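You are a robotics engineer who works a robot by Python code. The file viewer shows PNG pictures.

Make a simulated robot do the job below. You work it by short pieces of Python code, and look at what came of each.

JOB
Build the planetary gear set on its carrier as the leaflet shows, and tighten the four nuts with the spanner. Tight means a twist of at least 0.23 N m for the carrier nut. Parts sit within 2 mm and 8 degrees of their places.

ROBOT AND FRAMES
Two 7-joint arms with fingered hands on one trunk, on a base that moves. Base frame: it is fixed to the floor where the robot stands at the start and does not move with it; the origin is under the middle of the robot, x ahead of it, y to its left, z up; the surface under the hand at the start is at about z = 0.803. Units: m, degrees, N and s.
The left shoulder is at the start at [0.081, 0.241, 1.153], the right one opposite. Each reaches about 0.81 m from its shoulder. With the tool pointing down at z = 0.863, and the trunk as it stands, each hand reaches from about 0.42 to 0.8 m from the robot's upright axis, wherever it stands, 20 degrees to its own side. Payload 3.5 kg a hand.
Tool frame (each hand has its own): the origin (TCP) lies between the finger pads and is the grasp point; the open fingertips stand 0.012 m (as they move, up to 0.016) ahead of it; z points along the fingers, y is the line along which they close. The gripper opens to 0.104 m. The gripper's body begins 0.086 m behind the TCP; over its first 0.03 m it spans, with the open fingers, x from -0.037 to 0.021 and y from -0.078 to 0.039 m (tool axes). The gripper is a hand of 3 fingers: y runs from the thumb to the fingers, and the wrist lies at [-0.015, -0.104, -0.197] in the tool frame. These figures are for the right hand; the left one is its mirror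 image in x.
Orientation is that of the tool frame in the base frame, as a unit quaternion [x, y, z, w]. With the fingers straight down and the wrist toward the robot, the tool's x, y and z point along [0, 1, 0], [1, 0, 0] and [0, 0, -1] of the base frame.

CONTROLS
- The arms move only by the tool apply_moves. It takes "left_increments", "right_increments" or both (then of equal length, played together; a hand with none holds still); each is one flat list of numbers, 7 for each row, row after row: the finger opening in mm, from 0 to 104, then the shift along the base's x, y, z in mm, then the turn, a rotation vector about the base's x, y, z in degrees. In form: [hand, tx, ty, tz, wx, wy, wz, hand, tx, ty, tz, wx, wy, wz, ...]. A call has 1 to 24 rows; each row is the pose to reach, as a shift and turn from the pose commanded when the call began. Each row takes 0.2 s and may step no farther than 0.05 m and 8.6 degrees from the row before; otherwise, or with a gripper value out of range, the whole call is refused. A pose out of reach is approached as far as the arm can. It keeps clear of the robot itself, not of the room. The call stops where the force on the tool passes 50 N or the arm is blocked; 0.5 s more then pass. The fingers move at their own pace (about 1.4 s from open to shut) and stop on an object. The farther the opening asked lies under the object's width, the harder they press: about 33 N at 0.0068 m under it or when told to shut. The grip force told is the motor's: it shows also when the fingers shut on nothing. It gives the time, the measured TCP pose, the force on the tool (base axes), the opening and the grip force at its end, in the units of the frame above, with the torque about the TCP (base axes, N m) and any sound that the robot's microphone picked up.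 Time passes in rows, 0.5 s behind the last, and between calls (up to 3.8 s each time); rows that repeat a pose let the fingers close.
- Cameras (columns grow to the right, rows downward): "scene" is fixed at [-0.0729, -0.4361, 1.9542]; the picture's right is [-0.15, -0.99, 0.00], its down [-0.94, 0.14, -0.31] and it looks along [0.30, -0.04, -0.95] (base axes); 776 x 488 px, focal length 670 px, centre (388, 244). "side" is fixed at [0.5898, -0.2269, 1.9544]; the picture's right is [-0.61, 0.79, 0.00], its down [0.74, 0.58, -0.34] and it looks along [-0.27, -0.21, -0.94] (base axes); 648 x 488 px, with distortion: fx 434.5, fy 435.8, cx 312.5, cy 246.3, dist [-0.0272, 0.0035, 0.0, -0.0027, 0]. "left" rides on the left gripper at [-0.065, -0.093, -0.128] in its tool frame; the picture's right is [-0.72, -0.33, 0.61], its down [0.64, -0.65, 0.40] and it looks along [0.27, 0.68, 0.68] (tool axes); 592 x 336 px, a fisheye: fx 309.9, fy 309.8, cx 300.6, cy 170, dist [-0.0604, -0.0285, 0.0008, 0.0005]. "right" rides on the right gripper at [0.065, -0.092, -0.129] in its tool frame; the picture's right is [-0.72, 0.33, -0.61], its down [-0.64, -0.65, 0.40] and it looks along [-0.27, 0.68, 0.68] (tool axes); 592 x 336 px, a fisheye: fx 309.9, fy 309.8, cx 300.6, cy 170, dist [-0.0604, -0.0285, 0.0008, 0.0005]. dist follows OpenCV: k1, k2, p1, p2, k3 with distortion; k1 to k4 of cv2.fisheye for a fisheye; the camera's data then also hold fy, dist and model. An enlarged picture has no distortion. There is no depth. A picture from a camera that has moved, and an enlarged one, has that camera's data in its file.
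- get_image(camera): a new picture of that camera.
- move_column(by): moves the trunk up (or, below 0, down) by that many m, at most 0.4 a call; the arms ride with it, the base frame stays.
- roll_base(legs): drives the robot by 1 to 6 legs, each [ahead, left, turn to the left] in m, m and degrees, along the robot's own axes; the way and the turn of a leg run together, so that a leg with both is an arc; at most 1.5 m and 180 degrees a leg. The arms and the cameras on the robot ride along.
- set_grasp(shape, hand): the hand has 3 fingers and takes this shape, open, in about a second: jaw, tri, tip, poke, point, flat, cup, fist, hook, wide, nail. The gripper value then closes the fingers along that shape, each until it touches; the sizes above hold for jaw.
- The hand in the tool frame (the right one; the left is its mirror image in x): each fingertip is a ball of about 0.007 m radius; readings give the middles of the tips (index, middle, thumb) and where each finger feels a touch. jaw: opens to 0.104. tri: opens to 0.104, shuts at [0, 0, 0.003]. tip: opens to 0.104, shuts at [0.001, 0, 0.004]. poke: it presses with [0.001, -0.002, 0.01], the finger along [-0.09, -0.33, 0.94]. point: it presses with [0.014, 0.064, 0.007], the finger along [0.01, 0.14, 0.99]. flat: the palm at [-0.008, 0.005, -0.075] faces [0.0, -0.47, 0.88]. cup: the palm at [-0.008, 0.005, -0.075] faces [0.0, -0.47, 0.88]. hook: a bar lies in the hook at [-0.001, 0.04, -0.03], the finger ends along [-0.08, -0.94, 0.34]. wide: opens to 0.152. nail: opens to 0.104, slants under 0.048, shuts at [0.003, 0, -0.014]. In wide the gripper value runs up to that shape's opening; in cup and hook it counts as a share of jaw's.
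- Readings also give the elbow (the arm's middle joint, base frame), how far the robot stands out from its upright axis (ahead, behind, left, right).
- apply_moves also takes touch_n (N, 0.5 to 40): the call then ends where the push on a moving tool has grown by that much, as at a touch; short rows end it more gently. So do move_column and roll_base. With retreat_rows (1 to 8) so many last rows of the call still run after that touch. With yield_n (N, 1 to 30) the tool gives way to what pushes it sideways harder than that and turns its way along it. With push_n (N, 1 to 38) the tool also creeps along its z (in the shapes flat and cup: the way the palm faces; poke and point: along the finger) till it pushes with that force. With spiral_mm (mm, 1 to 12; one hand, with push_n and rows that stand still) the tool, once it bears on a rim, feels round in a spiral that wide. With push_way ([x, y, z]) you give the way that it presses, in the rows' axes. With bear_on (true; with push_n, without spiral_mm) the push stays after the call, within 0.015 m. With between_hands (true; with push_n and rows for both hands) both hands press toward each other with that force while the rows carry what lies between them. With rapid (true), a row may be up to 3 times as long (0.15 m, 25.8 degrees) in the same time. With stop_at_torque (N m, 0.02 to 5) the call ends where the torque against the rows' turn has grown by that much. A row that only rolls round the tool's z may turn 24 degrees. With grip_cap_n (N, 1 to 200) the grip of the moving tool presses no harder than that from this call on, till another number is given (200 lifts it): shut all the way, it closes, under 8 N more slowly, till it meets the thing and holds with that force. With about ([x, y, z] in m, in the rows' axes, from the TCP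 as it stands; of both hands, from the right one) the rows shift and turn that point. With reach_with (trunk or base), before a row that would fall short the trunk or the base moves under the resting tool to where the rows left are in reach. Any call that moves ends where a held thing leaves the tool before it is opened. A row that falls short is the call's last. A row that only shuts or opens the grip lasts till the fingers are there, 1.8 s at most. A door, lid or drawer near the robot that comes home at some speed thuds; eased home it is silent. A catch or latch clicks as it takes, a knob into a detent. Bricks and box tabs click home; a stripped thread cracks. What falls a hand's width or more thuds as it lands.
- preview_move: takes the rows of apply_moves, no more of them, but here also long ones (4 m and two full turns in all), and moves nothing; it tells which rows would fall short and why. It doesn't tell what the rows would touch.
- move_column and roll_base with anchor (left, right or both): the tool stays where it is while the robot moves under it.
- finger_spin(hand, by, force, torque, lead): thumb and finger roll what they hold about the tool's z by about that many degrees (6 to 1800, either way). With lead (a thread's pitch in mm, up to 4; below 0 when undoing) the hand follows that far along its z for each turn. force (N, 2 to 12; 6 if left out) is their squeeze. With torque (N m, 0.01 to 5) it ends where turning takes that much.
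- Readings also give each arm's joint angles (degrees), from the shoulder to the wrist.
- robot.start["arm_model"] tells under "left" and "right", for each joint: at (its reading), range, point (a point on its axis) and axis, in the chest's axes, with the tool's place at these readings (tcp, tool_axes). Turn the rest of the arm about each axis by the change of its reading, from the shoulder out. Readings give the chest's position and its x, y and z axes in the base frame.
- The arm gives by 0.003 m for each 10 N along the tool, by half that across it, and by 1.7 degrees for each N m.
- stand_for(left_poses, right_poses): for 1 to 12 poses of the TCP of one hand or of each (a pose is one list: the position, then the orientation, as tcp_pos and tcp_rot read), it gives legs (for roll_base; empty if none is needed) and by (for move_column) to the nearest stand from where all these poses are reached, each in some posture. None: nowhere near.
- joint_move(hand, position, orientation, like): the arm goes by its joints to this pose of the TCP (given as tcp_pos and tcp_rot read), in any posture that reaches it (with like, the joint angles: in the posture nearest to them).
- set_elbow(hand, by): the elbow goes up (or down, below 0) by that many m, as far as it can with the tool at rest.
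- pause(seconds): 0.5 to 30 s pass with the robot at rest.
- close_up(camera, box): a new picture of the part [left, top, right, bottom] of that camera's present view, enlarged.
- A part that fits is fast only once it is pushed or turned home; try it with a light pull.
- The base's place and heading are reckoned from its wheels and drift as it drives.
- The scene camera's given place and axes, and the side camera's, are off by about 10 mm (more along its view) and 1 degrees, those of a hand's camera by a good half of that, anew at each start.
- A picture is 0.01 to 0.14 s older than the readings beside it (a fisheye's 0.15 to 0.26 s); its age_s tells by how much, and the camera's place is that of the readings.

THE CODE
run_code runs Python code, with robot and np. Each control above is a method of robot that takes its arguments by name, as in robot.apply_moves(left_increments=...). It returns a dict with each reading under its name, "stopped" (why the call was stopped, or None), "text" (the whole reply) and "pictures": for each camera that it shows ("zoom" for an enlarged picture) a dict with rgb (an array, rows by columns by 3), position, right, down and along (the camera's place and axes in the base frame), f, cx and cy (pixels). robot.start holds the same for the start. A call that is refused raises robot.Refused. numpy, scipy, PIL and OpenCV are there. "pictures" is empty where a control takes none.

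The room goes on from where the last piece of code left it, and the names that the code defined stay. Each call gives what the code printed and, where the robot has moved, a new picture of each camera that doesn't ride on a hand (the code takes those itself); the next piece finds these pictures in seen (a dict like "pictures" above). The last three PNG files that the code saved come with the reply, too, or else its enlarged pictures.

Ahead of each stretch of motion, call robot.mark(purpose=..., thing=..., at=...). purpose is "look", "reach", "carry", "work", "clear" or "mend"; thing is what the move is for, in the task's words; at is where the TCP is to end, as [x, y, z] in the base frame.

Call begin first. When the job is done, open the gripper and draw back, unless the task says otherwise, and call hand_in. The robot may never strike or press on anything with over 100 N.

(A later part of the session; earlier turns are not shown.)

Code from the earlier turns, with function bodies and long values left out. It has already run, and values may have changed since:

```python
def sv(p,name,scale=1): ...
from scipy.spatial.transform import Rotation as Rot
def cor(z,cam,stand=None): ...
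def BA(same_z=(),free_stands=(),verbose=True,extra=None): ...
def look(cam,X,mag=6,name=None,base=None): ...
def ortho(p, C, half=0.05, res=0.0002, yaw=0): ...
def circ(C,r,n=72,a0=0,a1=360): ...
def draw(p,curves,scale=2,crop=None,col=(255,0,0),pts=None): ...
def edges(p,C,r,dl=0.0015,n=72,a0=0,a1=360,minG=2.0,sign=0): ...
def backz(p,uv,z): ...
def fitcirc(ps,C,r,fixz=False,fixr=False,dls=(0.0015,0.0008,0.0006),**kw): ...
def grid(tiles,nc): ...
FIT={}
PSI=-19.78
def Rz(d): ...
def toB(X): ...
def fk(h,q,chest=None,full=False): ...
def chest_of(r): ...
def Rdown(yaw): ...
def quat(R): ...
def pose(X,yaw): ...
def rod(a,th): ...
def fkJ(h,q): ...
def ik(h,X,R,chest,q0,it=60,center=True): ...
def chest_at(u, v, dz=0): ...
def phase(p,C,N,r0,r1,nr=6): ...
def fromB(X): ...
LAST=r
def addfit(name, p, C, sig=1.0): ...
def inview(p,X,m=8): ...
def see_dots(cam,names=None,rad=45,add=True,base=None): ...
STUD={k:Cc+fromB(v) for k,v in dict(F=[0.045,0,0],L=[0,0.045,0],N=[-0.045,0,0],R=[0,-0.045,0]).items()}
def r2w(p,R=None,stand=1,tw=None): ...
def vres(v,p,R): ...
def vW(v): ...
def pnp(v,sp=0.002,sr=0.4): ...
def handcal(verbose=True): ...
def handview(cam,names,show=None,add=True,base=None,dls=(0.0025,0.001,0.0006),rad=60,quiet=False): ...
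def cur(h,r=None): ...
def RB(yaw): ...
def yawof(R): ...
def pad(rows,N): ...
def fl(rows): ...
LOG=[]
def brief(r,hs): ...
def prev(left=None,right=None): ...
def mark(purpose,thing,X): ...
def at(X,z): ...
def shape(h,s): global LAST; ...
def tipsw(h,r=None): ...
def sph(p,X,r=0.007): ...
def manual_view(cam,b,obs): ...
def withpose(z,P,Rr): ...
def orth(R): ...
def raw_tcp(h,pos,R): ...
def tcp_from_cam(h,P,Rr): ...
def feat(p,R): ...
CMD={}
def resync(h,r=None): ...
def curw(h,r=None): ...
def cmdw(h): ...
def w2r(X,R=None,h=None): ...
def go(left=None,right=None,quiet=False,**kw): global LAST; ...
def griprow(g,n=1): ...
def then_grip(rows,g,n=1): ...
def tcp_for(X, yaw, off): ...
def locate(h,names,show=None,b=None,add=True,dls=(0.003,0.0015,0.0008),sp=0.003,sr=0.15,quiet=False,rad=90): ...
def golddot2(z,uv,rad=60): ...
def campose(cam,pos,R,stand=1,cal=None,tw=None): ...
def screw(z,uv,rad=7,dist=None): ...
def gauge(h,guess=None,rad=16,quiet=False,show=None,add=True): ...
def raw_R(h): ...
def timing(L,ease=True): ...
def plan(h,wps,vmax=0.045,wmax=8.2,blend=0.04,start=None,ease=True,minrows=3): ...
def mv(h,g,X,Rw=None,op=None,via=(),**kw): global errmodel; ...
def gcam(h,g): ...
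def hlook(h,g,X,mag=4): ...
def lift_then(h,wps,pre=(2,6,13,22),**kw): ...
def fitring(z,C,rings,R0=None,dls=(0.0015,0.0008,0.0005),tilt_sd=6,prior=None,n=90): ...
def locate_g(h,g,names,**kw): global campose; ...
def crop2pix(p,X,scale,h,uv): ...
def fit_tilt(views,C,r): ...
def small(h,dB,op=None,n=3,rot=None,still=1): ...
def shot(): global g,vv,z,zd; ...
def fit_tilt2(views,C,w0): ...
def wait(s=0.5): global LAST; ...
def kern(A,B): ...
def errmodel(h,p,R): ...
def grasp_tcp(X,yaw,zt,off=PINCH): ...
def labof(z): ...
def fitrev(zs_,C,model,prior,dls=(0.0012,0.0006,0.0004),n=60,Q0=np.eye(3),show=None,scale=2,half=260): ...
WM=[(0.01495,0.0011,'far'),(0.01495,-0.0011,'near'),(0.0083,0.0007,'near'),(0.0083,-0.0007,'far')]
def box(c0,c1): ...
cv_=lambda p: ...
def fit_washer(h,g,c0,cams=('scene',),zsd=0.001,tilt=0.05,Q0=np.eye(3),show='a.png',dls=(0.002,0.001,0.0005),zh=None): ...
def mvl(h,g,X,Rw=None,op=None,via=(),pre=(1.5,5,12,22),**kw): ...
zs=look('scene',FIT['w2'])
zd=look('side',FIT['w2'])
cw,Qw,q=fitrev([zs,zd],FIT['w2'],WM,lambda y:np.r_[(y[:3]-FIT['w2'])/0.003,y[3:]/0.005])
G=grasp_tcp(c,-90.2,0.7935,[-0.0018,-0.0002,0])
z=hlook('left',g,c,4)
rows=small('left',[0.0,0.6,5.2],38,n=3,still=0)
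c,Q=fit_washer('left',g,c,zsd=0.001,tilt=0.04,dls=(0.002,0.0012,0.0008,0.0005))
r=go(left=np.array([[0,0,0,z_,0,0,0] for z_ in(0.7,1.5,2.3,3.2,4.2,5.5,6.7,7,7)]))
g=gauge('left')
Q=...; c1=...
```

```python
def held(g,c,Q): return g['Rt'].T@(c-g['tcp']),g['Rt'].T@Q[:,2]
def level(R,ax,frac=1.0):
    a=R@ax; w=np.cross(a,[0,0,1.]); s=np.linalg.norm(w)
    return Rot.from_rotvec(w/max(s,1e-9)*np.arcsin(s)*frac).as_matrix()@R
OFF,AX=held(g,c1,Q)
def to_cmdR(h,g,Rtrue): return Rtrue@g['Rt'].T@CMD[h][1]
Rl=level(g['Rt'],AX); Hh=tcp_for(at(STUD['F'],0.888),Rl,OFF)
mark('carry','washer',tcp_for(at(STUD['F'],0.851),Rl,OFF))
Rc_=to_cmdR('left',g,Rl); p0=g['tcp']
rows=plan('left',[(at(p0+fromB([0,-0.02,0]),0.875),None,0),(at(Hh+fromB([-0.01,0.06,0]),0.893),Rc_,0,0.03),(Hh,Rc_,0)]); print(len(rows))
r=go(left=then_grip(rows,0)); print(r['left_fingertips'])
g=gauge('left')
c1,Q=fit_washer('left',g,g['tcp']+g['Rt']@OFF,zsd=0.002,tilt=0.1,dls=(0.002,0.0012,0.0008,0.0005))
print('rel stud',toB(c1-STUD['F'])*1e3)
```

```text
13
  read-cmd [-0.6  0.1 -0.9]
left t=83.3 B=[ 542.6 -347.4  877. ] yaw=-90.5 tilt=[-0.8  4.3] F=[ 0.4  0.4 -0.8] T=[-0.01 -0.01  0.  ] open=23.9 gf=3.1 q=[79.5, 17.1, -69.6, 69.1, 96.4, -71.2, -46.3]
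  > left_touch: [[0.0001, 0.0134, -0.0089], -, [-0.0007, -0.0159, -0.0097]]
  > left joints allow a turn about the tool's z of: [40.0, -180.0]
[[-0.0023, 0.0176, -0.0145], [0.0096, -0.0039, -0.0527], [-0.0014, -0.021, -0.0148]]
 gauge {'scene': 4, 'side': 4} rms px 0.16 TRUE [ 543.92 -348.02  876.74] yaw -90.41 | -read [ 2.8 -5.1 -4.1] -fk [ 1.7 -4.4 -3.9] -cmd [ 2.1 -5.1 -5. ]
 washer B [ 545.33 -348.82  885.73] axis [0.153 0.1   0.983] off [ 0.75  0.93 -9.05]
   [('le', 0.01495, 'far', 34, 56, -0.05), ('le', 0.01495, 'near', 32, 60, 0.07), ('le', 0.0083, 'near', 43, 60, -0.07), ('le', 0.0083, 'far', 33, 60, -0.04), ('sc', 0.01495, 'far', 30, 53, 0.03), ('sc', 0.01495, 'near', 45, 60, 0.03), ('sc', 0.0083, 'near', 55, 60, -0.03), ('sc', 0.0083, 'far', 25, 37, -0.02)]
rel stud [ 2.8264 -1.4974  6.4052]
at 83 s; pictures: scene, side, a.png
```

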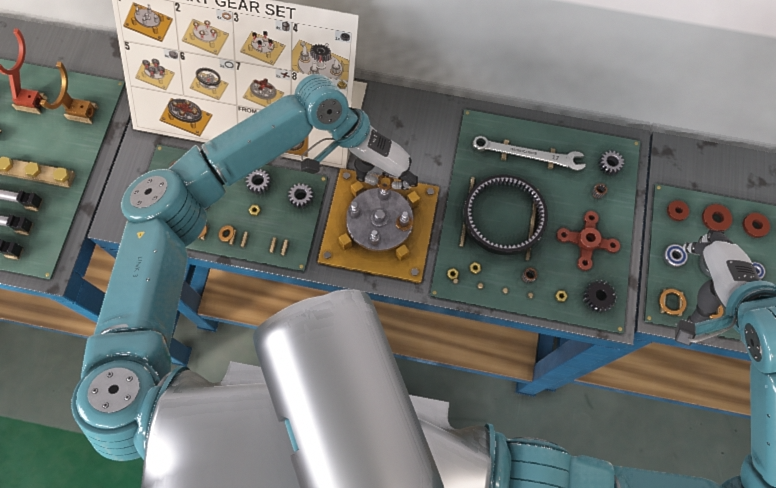

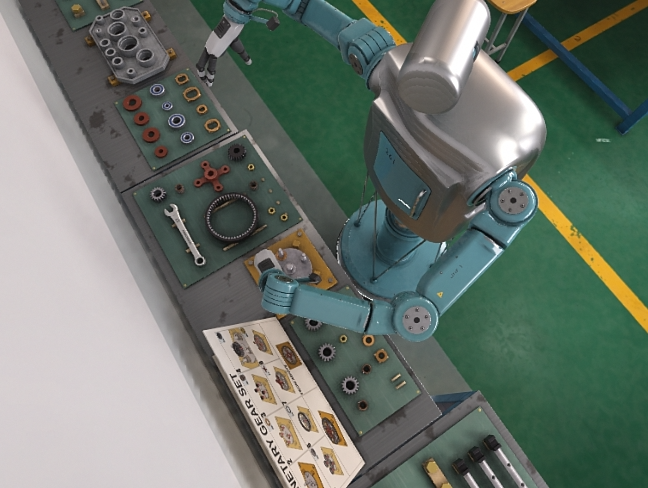

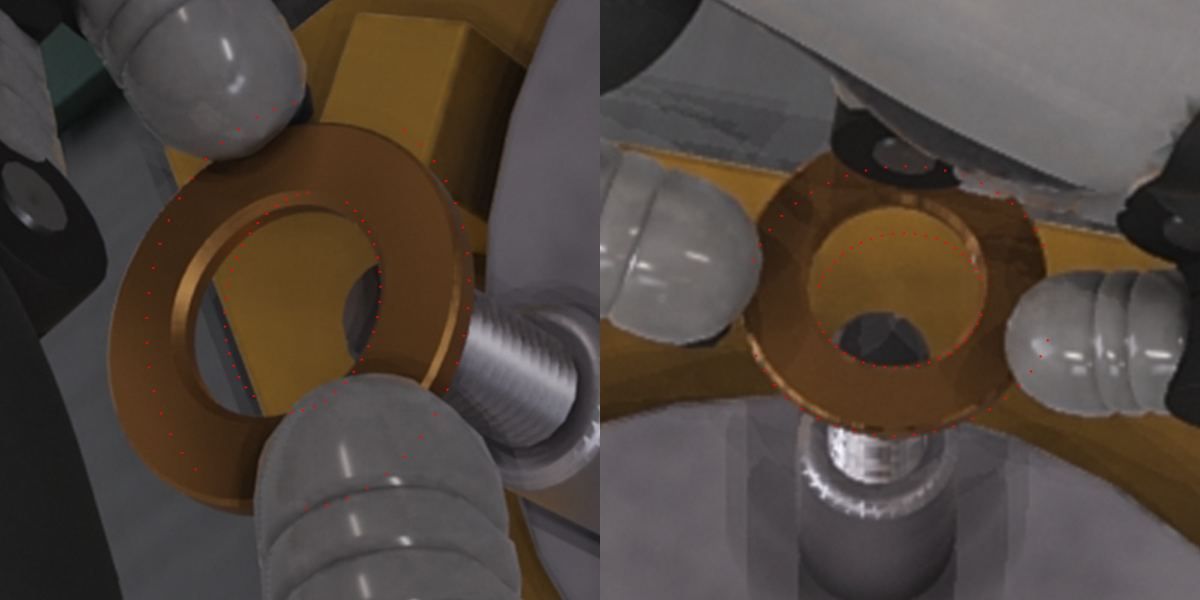

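```python
import inspect
g=gauge('left')
c0=g['tcp']+g['Rt']@OFF
print(toB(c0)*1e3, OFF, AX)
zh=hlook('left',g,c0,4); zs=look('scene',c0); zd=look('side',c0)
def wcurves(c,Q): return [circ([0,0,dz],r,36)@Q.T+c for r,dz in((0.015,0.0011),(0.0083,0.0011))]
Qw=level(np.eye(3),np.array([0,0,1.]))
a=g['Rt']@AX; Qw=Rot.align_vectors([a],[[0,0,1.]])[0].as_matrix()
sv(draw(zh,wcurves(c0,Qw),1.5),'a.png')
sv(np.hstack([draw(zs,wcurves(c0,Qw),4,(c0,330)),draw(zd,wcurves(c0,Qw),4,(c0,330))]),'b.png')
```

```text
gauge {'scene': 4, 'side': 4} rms px 0.14 TRUE [ 543.92 -348.03  876.71] yaw -90.42 | -read [ 2.7 -5.1 -4.1] -fk [ 1.7 -4.4 -3.9] -cmd [ 2.1 -5.1 -5. ]
[ 543.2316 -347.9397  886.7658] [-0.0014  0.0001 -0.01  ] [-0.0727  0.0194 -0.9972]
at 83 s; pictures: a.png, b.png
```

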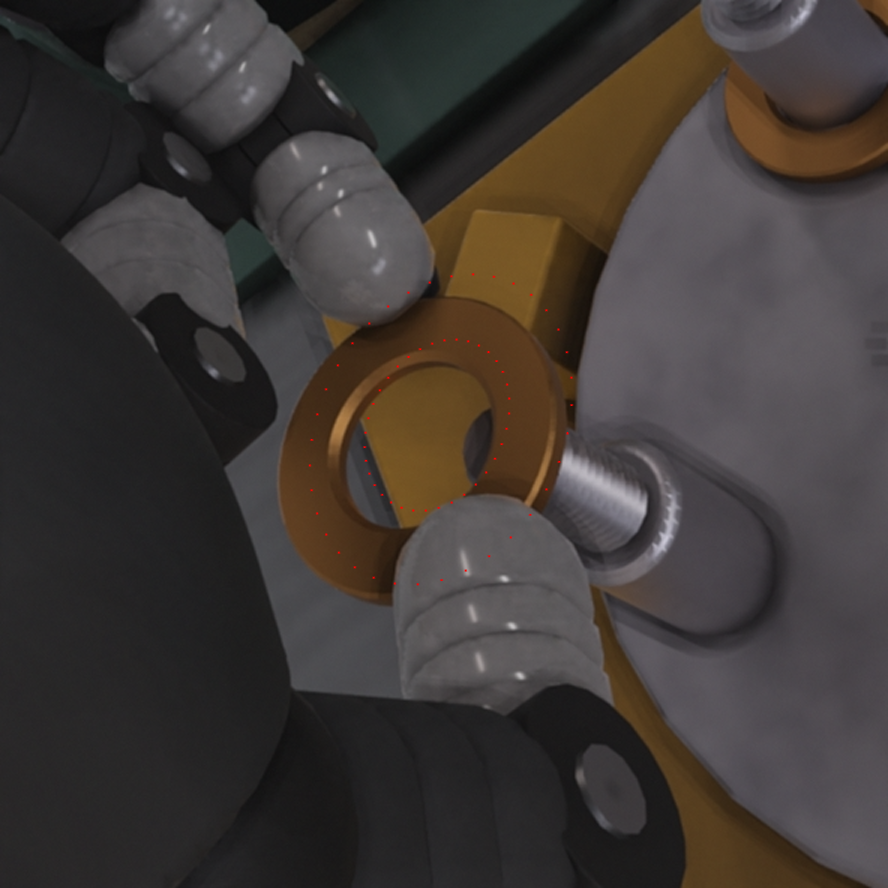

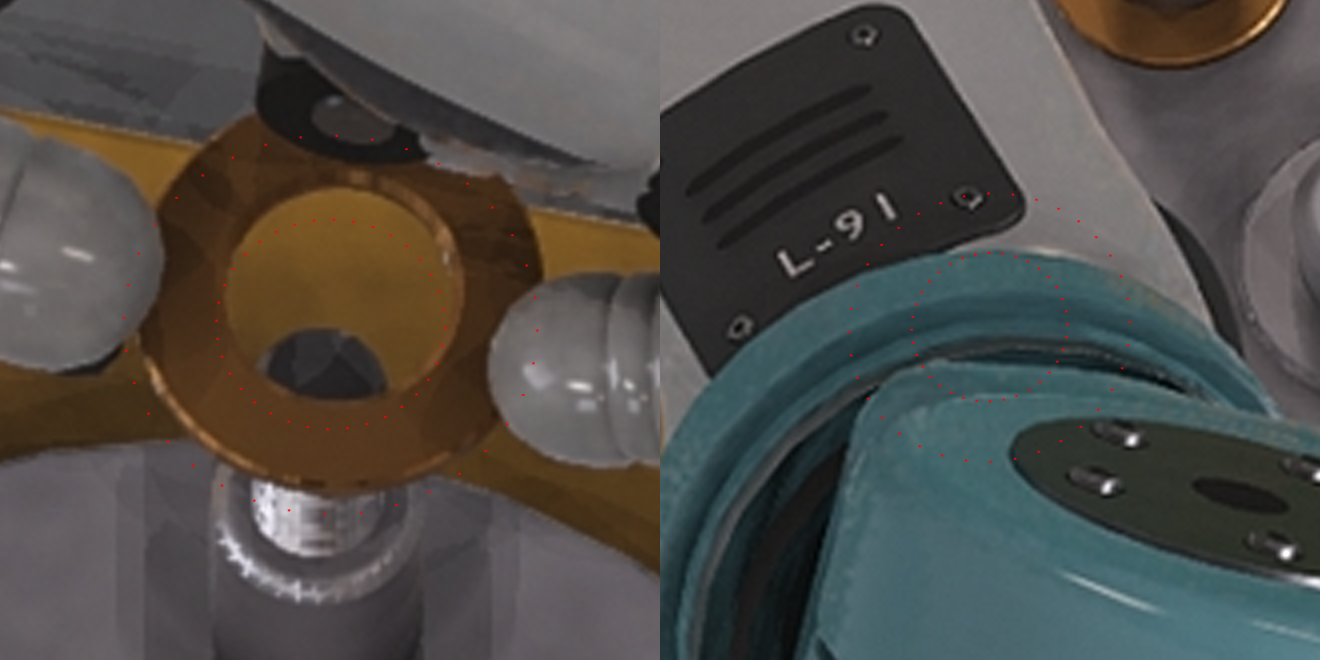

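```python
c1,Q=fit_washer('left',g,c0+fromB([0.003,0,0]),zsd=0.002,tilt=0.15,dls=(0.0015,0.001,0.0005,0.0004))
print(LAST['left_fingertips'], LAST['left_opening'], LAST['left_finger_force'])
```

```text
washer B [ 546.18 -348.01  886.7 ] axis [-0.117  0.004  0.993] off [  1.52   0.11 -10.13]
   [('le', 0.01495, 'far', 57, 60, -0.01), ('le', 0.01495, 'near', 54, 59, -0.01), ('le', 0.0083, 'near', 56, 60, -0.01), ('le', 0.0083, 'far', 59, 60, 0.05), ('sc', 0.01495, 'far', 45, 58, -0.12), ('sc', 0.01495, 'near', 58, 60, 0.01), ('sc', 0.0083, 'near', 46, 58, 0.03), ('sc', 0.0083, 'far', 60, 60, -0.03)]
[[-0.0023, 0.0176, -0.0145], [0.0096, -0.0039, -0.0527], [-0.0014, -0.021, -0.0148]] 0.0239 3.1
at 83 s; pictures: a.png
```

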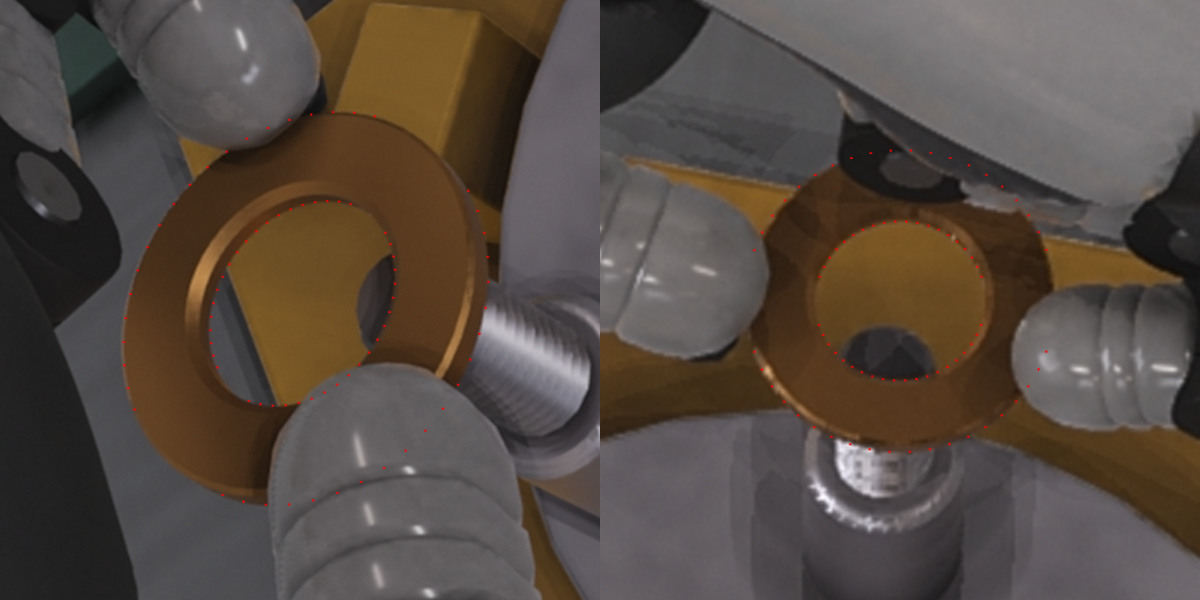

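```python
OFF,AX=held(g,c1,Q); print(OFF,AX)
Rl=level(g['Rt'],AX); Rc_=to_cmdR('left',g,Rl)
S=STUD['F']; print(toB(S))
T1=tcp_for(at(S,0.8835),Rl,OFF); T2=tcp_for(at(S,0.8640),Rl,OFF)
rows=mv('left',g,T2,Rc_,via=[(T1,Rc_,None,0.003)],vmax=0.008)
print(np.round(rows,1))
mark('carry','washer',T2)
r=go(left=np.vstack([rows,rows[-1:]]))
g=gauge('left'); c0=g['tcp']+g['Rt']@OFF; print(toB(c0)*1e3)
c1,Q=fit_washer('left',g,c0+fromB([0.0007,0,0]),zsd=0.002,tilt=0.15,dls=(0.0015,0.001,0.0005,0.0004))
```

```text
[ 0.0015  0.0001 -0.0101] [-0.1895  0.0121 -0.9818]
[ 0.5425 -0.3473  0.8793]
[[  0.   -2.2   1.2  -1.5   1.3   3.2   0. ]
 [  0.   -4.3   2.3  -7.3   2.5   6.2   0. ]
 [  0.   -4.2   2.3 -14.7   2.5   6.2   0. ]
 [  0.   -4.2   2.3 -19.6   2.5   6.2   0. ]
 [  0.   -4.2   2.3 -21.8   2.5   6.2   0. ]
 [  0.   -4.2   2.3 -22.3   2.5   6.2   0. ]]
  read-cmd [-0.8  1.5 -0.9]
left t=84.7 B=[ 538.2 -345.4  854.5] yaw=-90.3 tilt=[-0.8 10.6] F=[ 0.3 -0.1  0.1] T=[-0.01 -0.01 -0.02] open=23.9 gf=3.0 q=[77.9, 13.9, -69.0, 60.6, 99.5, -74.9, -49.7]
  > left_touch: [[0.0002, 0.014, -0.0088], -, [-0.0007, -0.0163, -0.0089]]
  > left joints allow a turn about the tool's z of: [30.0, -170.0]
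 gauge {'scene': 4, 'side': 4} rms px 0.16 TRUE [ 537.96 -345.5   855.44] yaw -90.27 | -read [ 1.7 -4.8 -3.1] -fk [ 1.8 -4.2 -3.5] -cmd [ 0.9 -3.2 -3.9]
[ 541.3325 -345.493   865.1122]
 washer B [ 541.44 -345.53  865.09] axis [-0.015 -0.002  1.   ] off [  1.63   0.15 -10.12]
   [('le', 0.01495, 'far', 52, 60, 0.03), ('le', 0.01495, 'near', 51, 60, -0.0), ('le', 0.0083, 'near', 51, 60, -0.02), ('le', 0.0083, 'far', 43, 60, 0.0), ('sc', 0.01495, 'far', 42, 58, -0.13), ('sc', 0.01495, 'near', 53, 60, -0.04), ('sc', 0.0083, 'near', 53, 60, 0.06), ('sc', 0.0083, 'far', 44, 55, 0.1)]
at 85 s; pictures: scene, side, a.png
```

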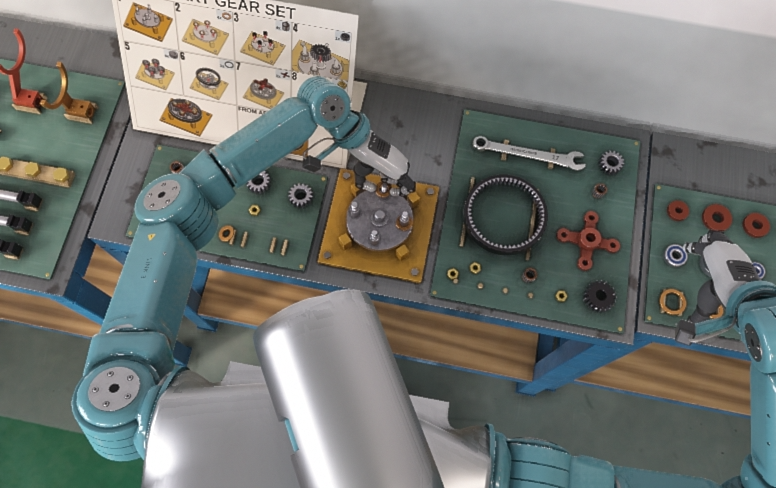

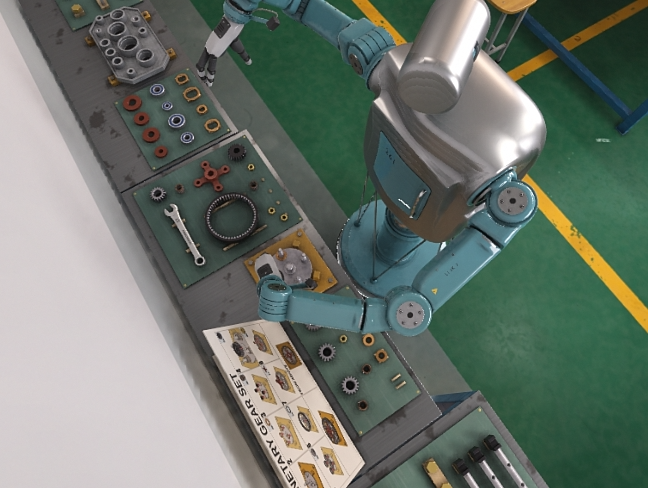

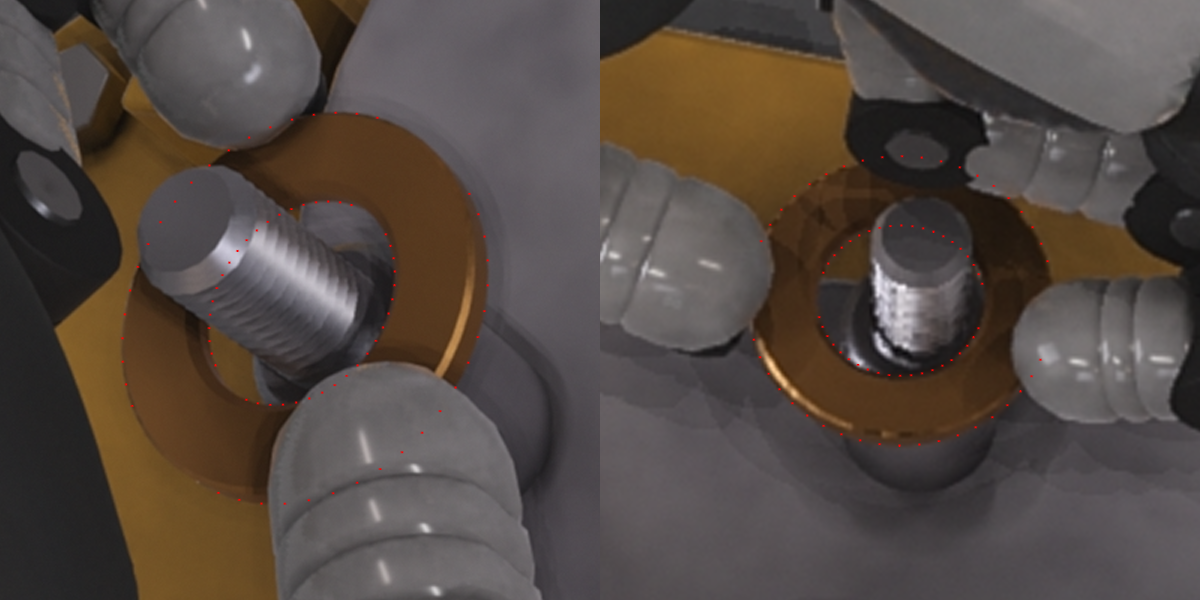

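```python
g=gauge('left'); OFF,AX=held(g,c1,Q); c0=g['tcp']+g['Rt']@OFF
c1,Q=fit_washer('left',g,c1,zsd=0.002,tilt=0.15,dls=(0.0015,0.001,0.0005,0.0004),show=None)
for l in LOG[-6:]: print(l['clock'], l['left_joint angles'], np.round(toB(l['left_tcp_pos'])*1e3,1) if 'left_tcp_pos' in l else list(l))
```

```text
gauge {'scene': 4, 'side': 4} rms px 0.13 TRUE [ 537.98 -345.54  855.39] yaw -90.26 | -read [ 1.7 -4.8 -3.1] -fk [ 1.8 -4.2 -3.6] -cmd [ 0.9 -3.3 -4. ]
 washer B [ 541.47 -345.57  865.01] axis [-0.015 -0.002  1.   ] off [  1.64   0.15 -10.11]
   [('le', 0.01495, 'far', 54, 60, 0.02), ('le', 0.01495, 'near', 51, 60, -0.01), ('le', 0.0083, 'near', 54, 59, -0.01), ('le', 0.0083, 'far', 50, 60, 0.01), ('sc', 0.01495, 'far', 29, 54, -0.14), ('sc', 0.01495, 'near', 44, 60, -0.0), ('sc', 0.0083, 'near', 54, 60, 0.09), ('sc', 0.0083, 'far', 45, 53, 0.08)]
74.6 [56.6, 71.6, -61.6, 81.2, 118.1, -74.4, -94.1] [426.2  49.1 806.8]
76.1 [55.7, 71.2, -61.7, 80.7, 118.0, -73.7, -94.9] [425.   49.2 801. ]
78.3 [56.1, 71.7, -61.3, 81.2, 118.1, -74.2, -94.5] [424.5  50.7 805.5]
80.3 [56.5, 72.1, -61.0, 81.9, 118.1, -74.7, -93.7] [425.8  50.8 811.8]
83.3 [79.5, 17.1, -69.6, 69.1, 96.4, -71.2, -46.3] [ 541.2 -342.9  880.8]
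84.7 [77.9, 13.9, -69.0, 60.6, 99.5, -74.9, -49.7] [ 536.2 -340.7  858.5]
at 85 s; pictures: 518_zoom.png, 520_zoom.png, 521_zoom.png
```

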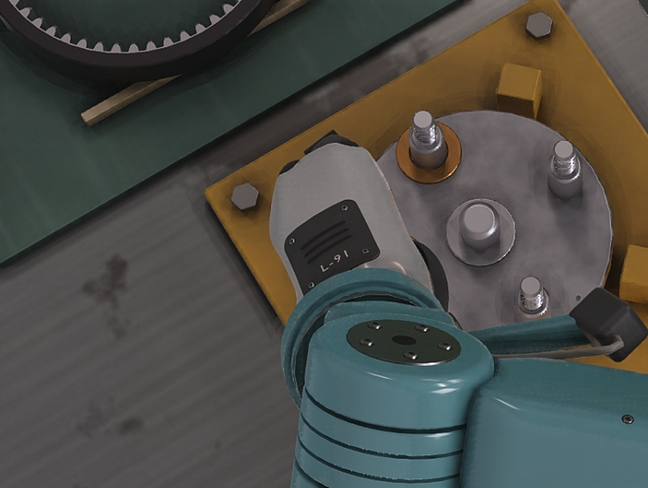

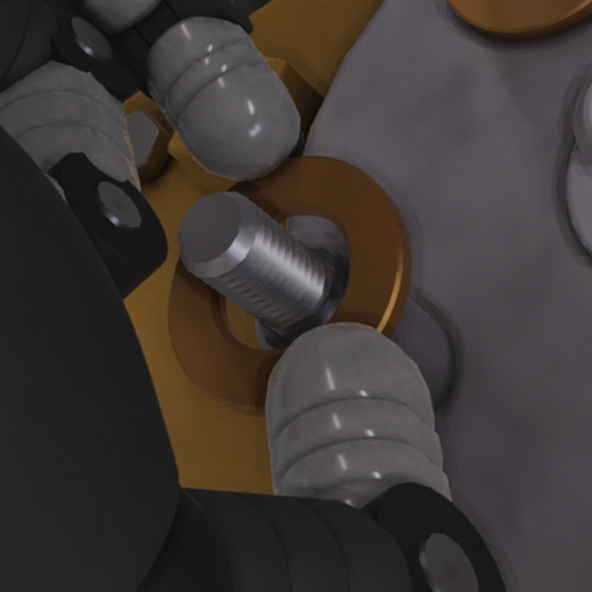

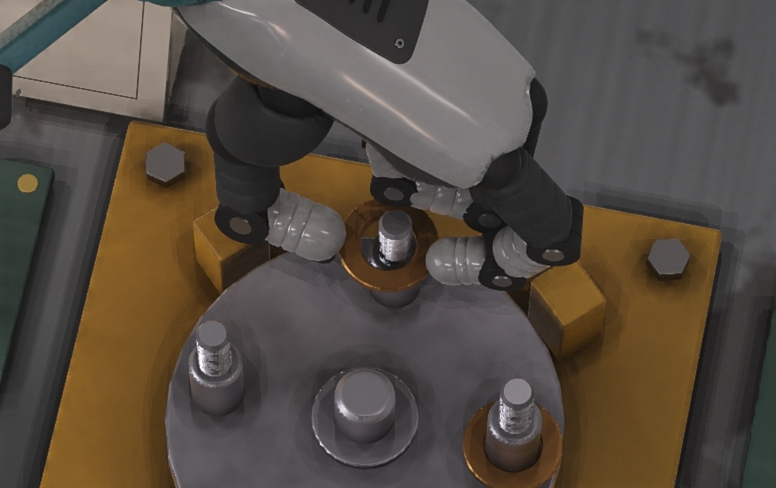

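```python
mark('carry','washer',g['tcp']+fromB([0.001,-0.0017,-0.0045]))
r=go(left=small('left',[0.5,-1.2,-4.3],n=3,still=1))
g=gauge('left'); c0=g['tcp']+g['Rt']@OFF; print(toB(c0)*1e3)
c1,Q=fit_washer('left',g,c0,zsd=0.002,tilt=0.15,dls=(0.001,0.0005,0.0004))
```

```text
read-cmd [-0.   1.3 -0.5]
left t=85.6 B=[ 539.4 -346.8  850.9] yaw=-90.4 tilt=[-0.8 10.6] F=[-0.6  0.7  0.7] T=[-0.03 -0.02  0.02] open=23.9 gf=2.6 q=[77.6, 13.5, -69.0, 59.8, 99.3, -74.7, -50.3]
  > left_touch: [[0.0003, 0.014, -0.0091], -, [-0.0006, -0.0162, -0.0084]]
  > left joints allow a turn about the tool's z of: [20.0, -170.0]
 gauge {'scene': 4, 'side': 4} rms px 0.19 TRUE [ 538.88 -346.4   850.79] yaw -90.29 | -read [ 1.4 -4.2 -3.8] -fk [ 1.8 -4.4 -4.1] -cmd [ 1.3 -2.9 -4.3]
[ 542.3407 -346.3893  860.4897]
 washer B [ 542.34 -346.44  860.45] axis [-0.014 -0.001  1.   ] off [  1.61   0.15 -10.13]
   [('le', 0.01495, 'far', 53, 60, 0.02), ('le', 0.01495, 'near', 48, 60, -0.01), ('le', 0.0083, 'near', 45, 60, -0.04), ('le', 0.0083, 'far', 51, 60, 0.02), ('sc', 0.01495, 'far', 40, 56, -0.16), ('sc', 0.01495, 'near', 53, 60, 0.0), ('sc', 0.0083, 'near', 53, 60, 0.09), ('sc', 0.0083, 'far', 56, 59, 0.04)]
at 86 s; pictures: scene, side, a.png
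```

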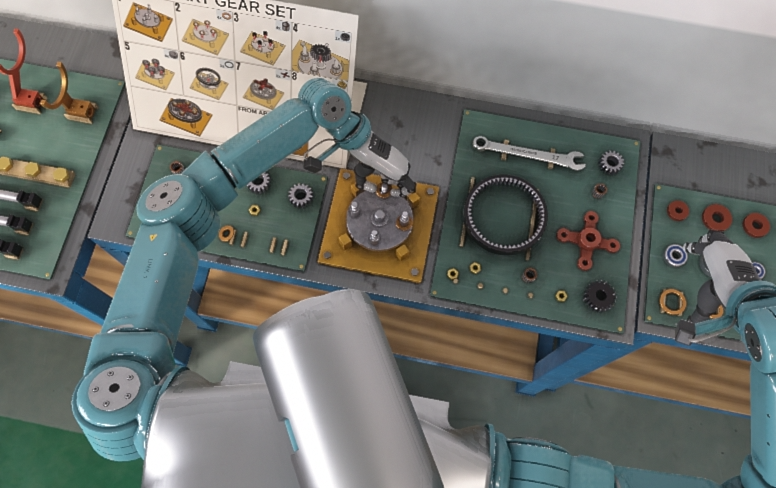

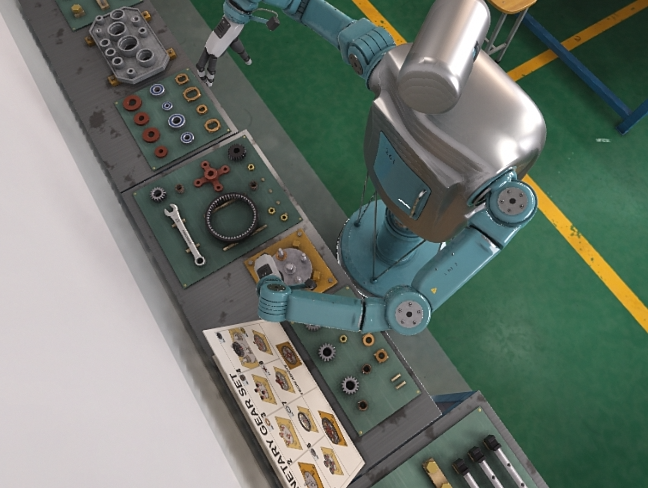

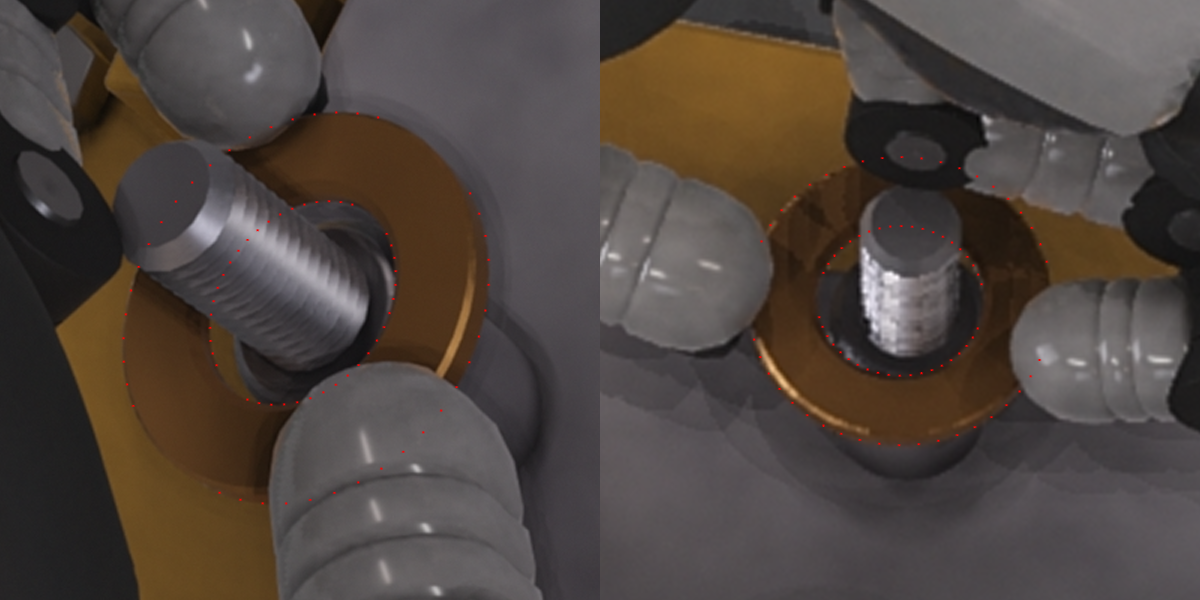

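```python
d=[(0.1,-0.7,-0.6),(0.1,-0.7,-1.5),(0.1,-0.7,-2.6),(0.1,-0.7,-3.8),(0.1,-0.7,-5.1),(0.1,-0.7,-6.4),(0.1,-0.7,-7.5),(0.1,-0.7,-7.5)]
rows=np.array([[0,*fromB(x),0,0,0] for x in d])
mark('carry','washer',g['tcp']+fromB([0.0001,-0.0007,-0.0075]))
r=go(left=rows)
g=gauge('left'); c0=g['tcp']+g['Rt']@OFF; print(toB(c0)*1e3)
c1,Q=fit_washer('left',g,c0,zsd=0.002,tilt=0.15,dls=(0.001,0.0005,0.0004))
```

```text
read-cmd [0.6 0.4 0.1]
left t=87.4 B=[ 540.1 -348.3  844. ] yaw=-90.3 tilt=[-0.8 10.6] F=[ 0.  -0.4  0.1] T=[-0.03  0.01 -0.01] open=23.9 gf=2.9 q=[77.1, 12.9, -69.0, 58.5, 99.0, -74.3, -51.2]
  > left_touch: [[0.0003, 0.0136, -0.0091], -, [-0.0014, -0.0162, -0.009]]
  > left joints allow a turn about the tool's z of: [20.0, -170.0]
 gauge {'scene': 4, 'side': 4} rms px 0.19 TRUE [ 539.64 -347.51  843.92] yaw -90.22 | -read [ 1.4 -3.8 -3.8] -fk [ 1.  -4.6 -4.1] -cmd [ 2.  -3.3 -3.7]
[ 543.1019 -347.4902  853.6187]
 washer B [ 543.12 -347.28  854.27] axis [ 0.062 -0.016  0.998] off [  1.49  -0.09 -10.82]
   [('le', 0.01495, 'far', 45, 60, 0.01), ('le', 0.01495, 'near', 30, 57, -0.04), ('le', 0.0083, 'near', 50, 59, 0.02), ('le', 0.0083, 'far', 44, 60, 0.07), ('sc', 0.01495, 'far', 46, 60, -0.17), ('sc', 0.01495, 'near', 53, 60, 0.03), ('sc', 0.0083, 'near', 56, 60, -0.03), ('sc', 0.0083, 'far', 53, 58, 0.05)]
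at 87 s; pictures: scene, side, a.png
```

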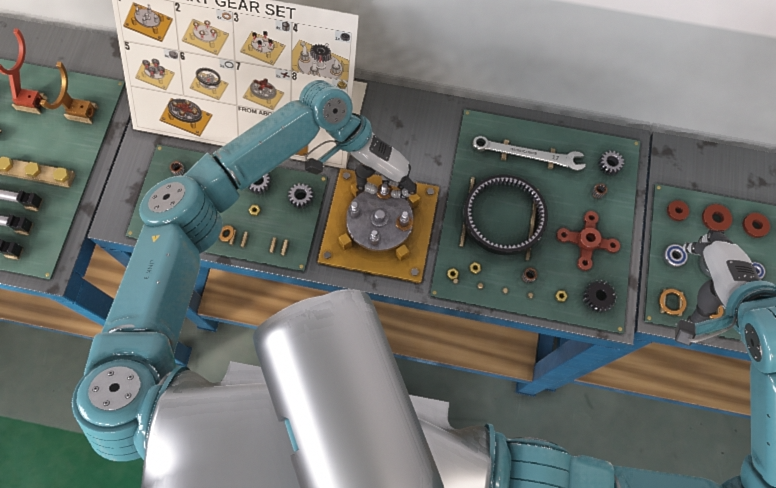

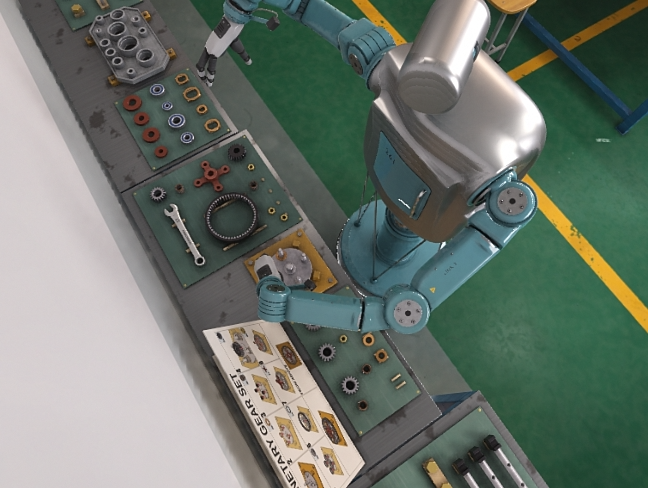

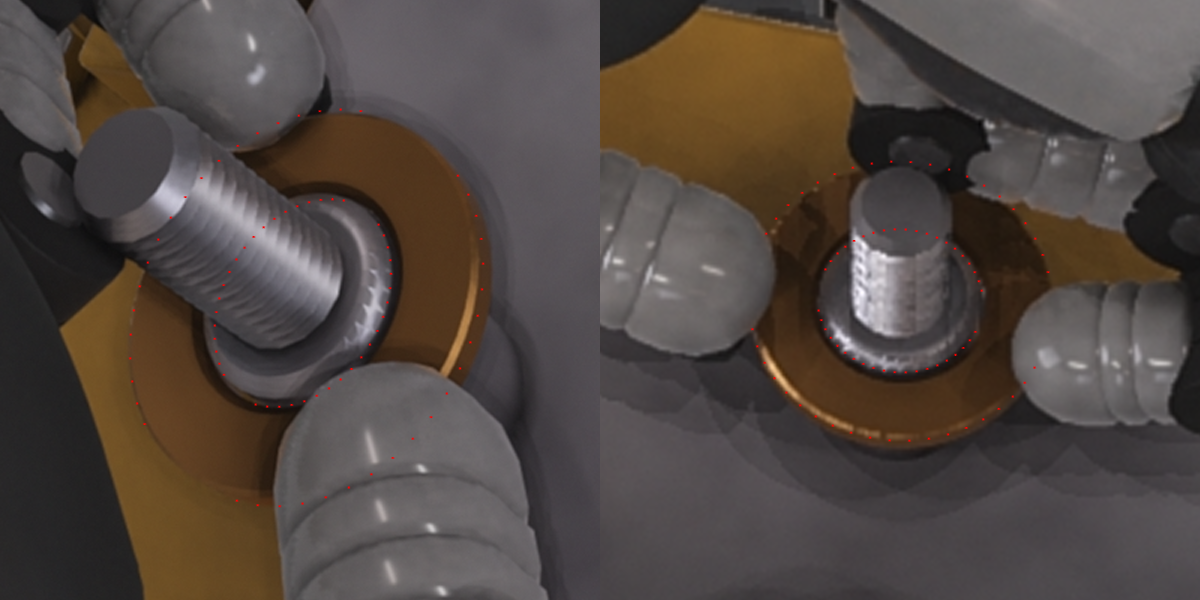

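```python
X=fromB([0.420,-0.077,0.808])
zs=look('scene',X); zd=look('side',X)
Q0=Rot.from_rotvec(fromB([np.radians(-20),0,0])).as_matrix()
c3,Q3,q=fitrev([zs,zd],X,WM,lambda y:np.r_[(y[:3]-X)/0.003,y[3:]/0.2],dls=(0.003,0.002,0.001,0.0006),Q0=Q0,show='a.png',half=320,scale=2.5)
print(toB(c3)*1e3,toB(Q3[:,2]),q)
C=fromB([0.44,-0.07,0.812])
sv(np.hstack([ortho(look('scene',C,4),C,0.08,0.00025,PSI),ortho(look('side',C,4),C,0.08,0.00025,PSI)]),'b.png')
```

```text
[422.1831 -78.3492 810.9033] [0.0054 0.3608 0.9326] [('sc', 0.01495, 'far', 15, 49, -0.05), ('sc', 0.01495, 'near', 59, 60, -0.06), ('sc', 0.0083, 'near', 7, 58, 0.15), ('sc', 0.0083, 'far', 59, 60, 0.04), ('si', 0.01495, 'far', 25, 60, -0.14), ('si', 0.01495, 'near', 33, 60, -0.16), ('si', 0.0083, 'near', 29, 60, 0.16), ('si', 0.0083, 'far', 60, 60, -0.01)]
at 87 s; pictures: a.png, b.png
```

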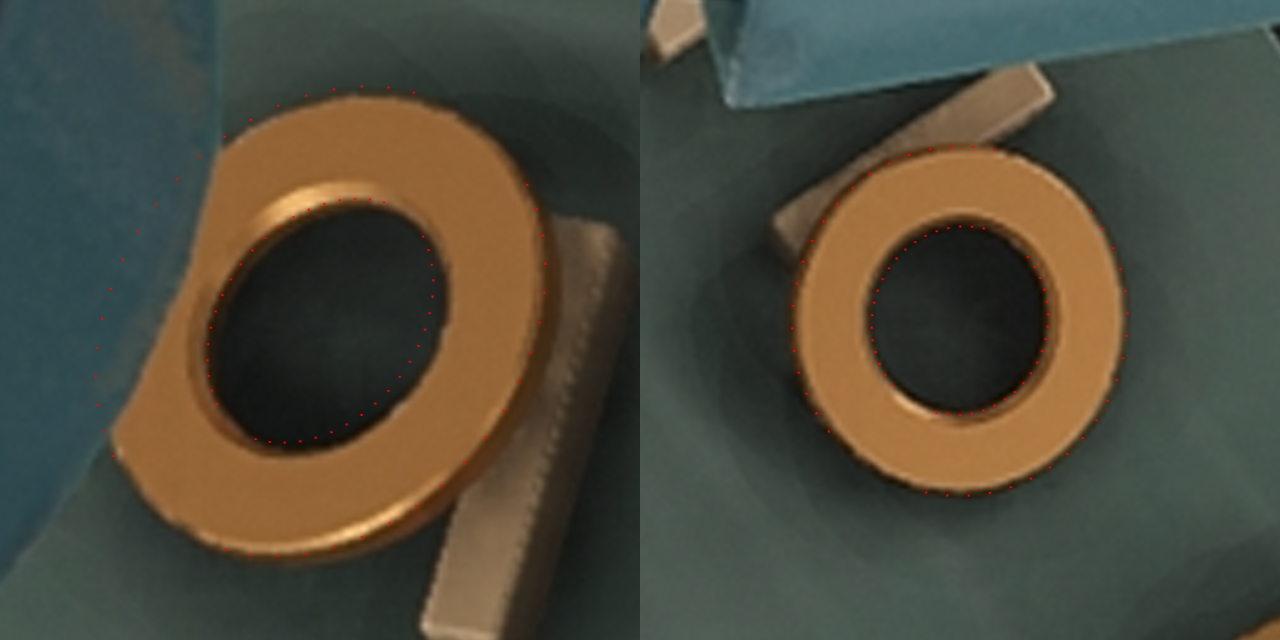

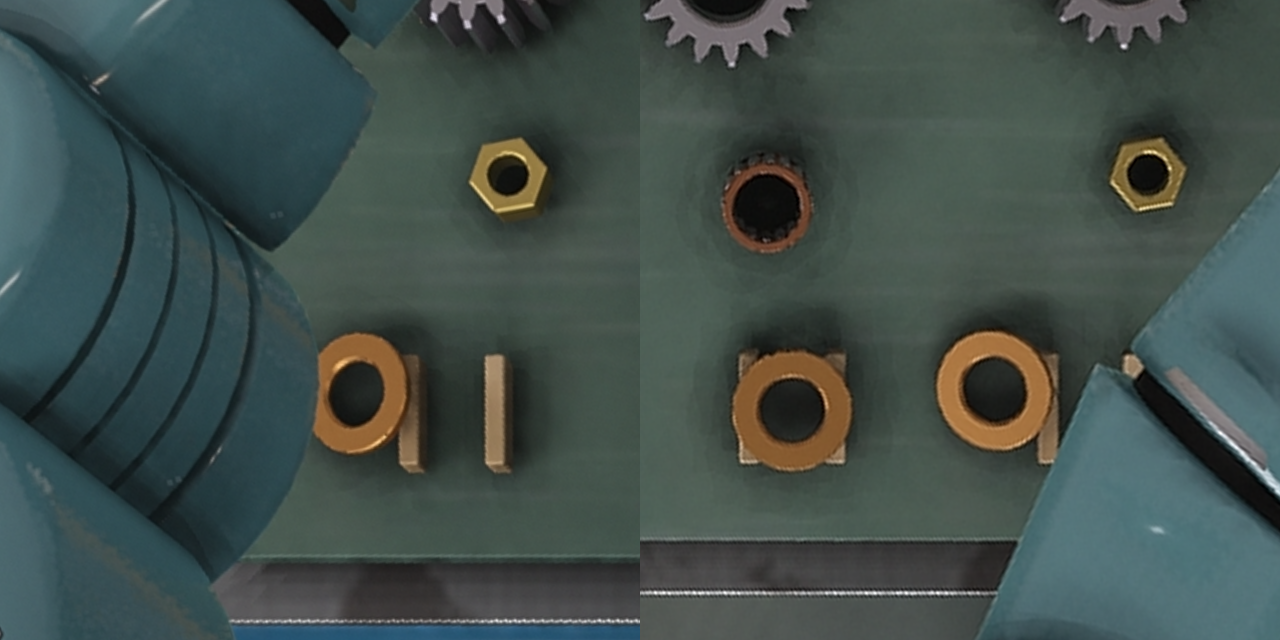

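```python
W2=fromB([0.41775,-0.02797,0.8131]); NP=np.array([-0.0018,0,-0.0105])
Th=grasp_tcp(W2,-90,0.815,NP)
mark('clear','washer',at(g['tcp'],0.895))
r=go(left=griprow(41,2),quiet=True)
p0=g['tcp']
rows=plan('left',[(at(p0,0.872),None,41,0.01),(at(p0,0.902),-90,41,0.02),(at(Th,0.875),-90,40,0.05),(Th,-90,40)])
print(len(rows)); prev(left=rows)
zs=look('scene',STUD['F']); sv(draw(zs,[circ(at(STUD['F'],0.8352),0.015,36)],3,(at(STUD['F'],0.84),300)),'a.png')
```

```text
13
13 rows: every row is in reach
left fingertips at the last pose, as now bent (base frame): [[0.374, -0.188, 0.832], [0.395, -0.161, 0.865], [0.393, -0.135, 0.833]]
at 89 s; pictures: scene, side, a.png
```

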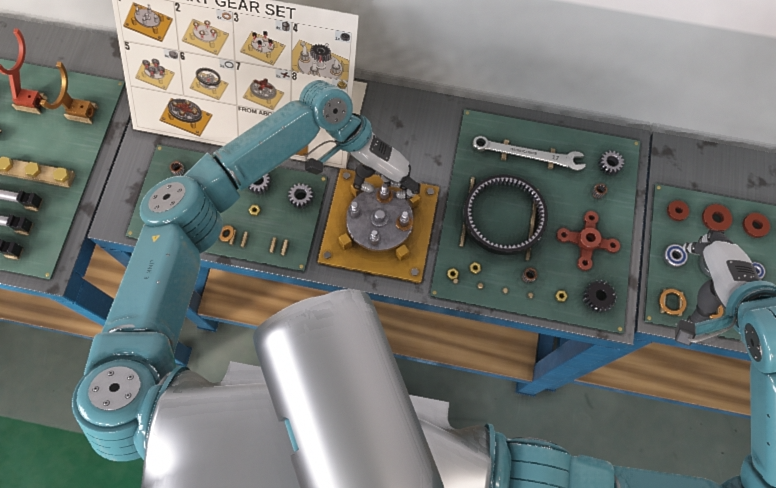

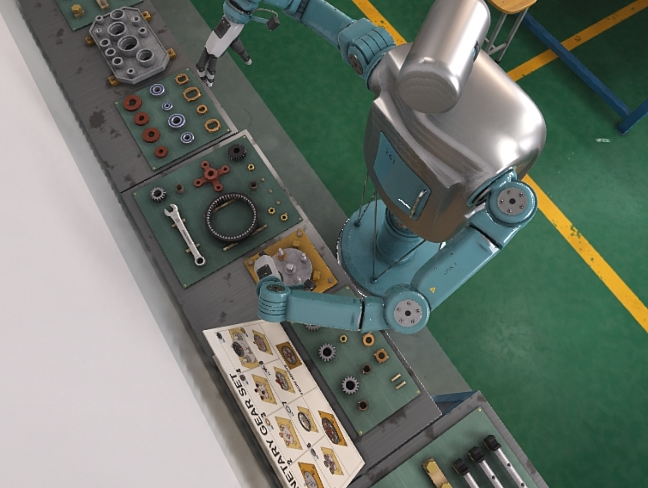

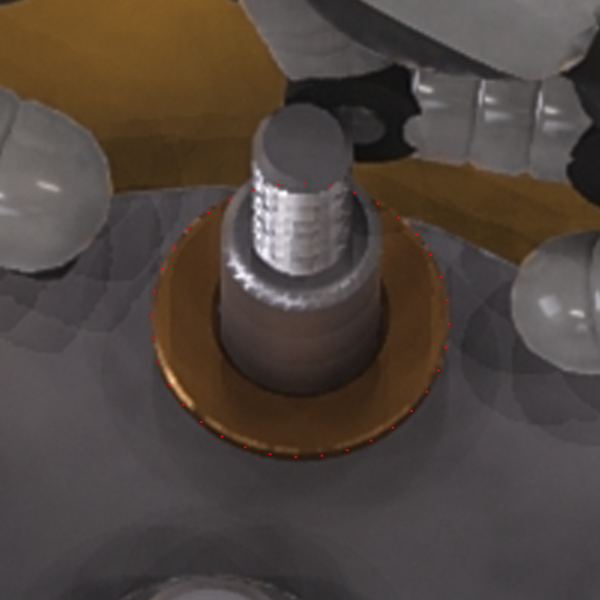

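```python
mark('reach','washer',Th)
r=go(left=np.vstack([rows,rows[-1:]]))
g=gauge('left')
c2,Q2=fit_washer('left',g,W2,cams=('scene',),zsd=0.0005,tilt=0.02,dls=(0.0015,0.001,0.0005))
print(r['left_fingertips'])
```

```text
read-cmd [ 0.7 -1.5 -1.4]
left t=92.2 B=[420.3 -29.4 813.6] yaw=-90.0 tilt=[-0.4  0.3] F=[ 0.6  0.2 -0.4] T=[ 0.   -0.01  0.  ] open=41.1 gf=0.1 q=[56.6, 71.7, -62.3, 96.7, 113.3, -67.0, -79.4]
  > left joints allow a turn about the tool's z of: [130.0, -50.0]
 gauge {'scene': 4, 'side': 4} rms px 0.18 TRUE [420.51 -28.72 814.1 ] yaw -90.06 | -read [ 2.7 -4.1 -3.2] -fk [ 4.4 -4.4 -3.3] -cmd [ 3.4 -5.6 -4.6]
 washer B [417.91 -27.86 812.95] axis [-0.002  0.005  1.   ] off [-2.59 -0.87  1.16]
   [('le', 0.01495, 'far', 60, 60, 0.01), ('le', 0.01495, 'near', 50, 60, 0.01), ('le', 0.0083, 'near', 60, 60, -0.02), ('le', 0.0083, 'far', 51, 60, -0.02), ('sc', 0.01495, 'far', 36, 40, -0.03), ('sc', 0.01495, 'near', 33, 60, -0.06), ('sc', 0.0083, 'near', 60, 60, 0.03), ('sc', 0.0083, 'far', 38, 59, 0.07)]
[[-0.001, 0.0269, -0.014], [0.0094, -0.0035, -0.0472], [-0.0015, -0.0282, -0.0143]]
at 92 s; pictures: scene, side, a.png
```

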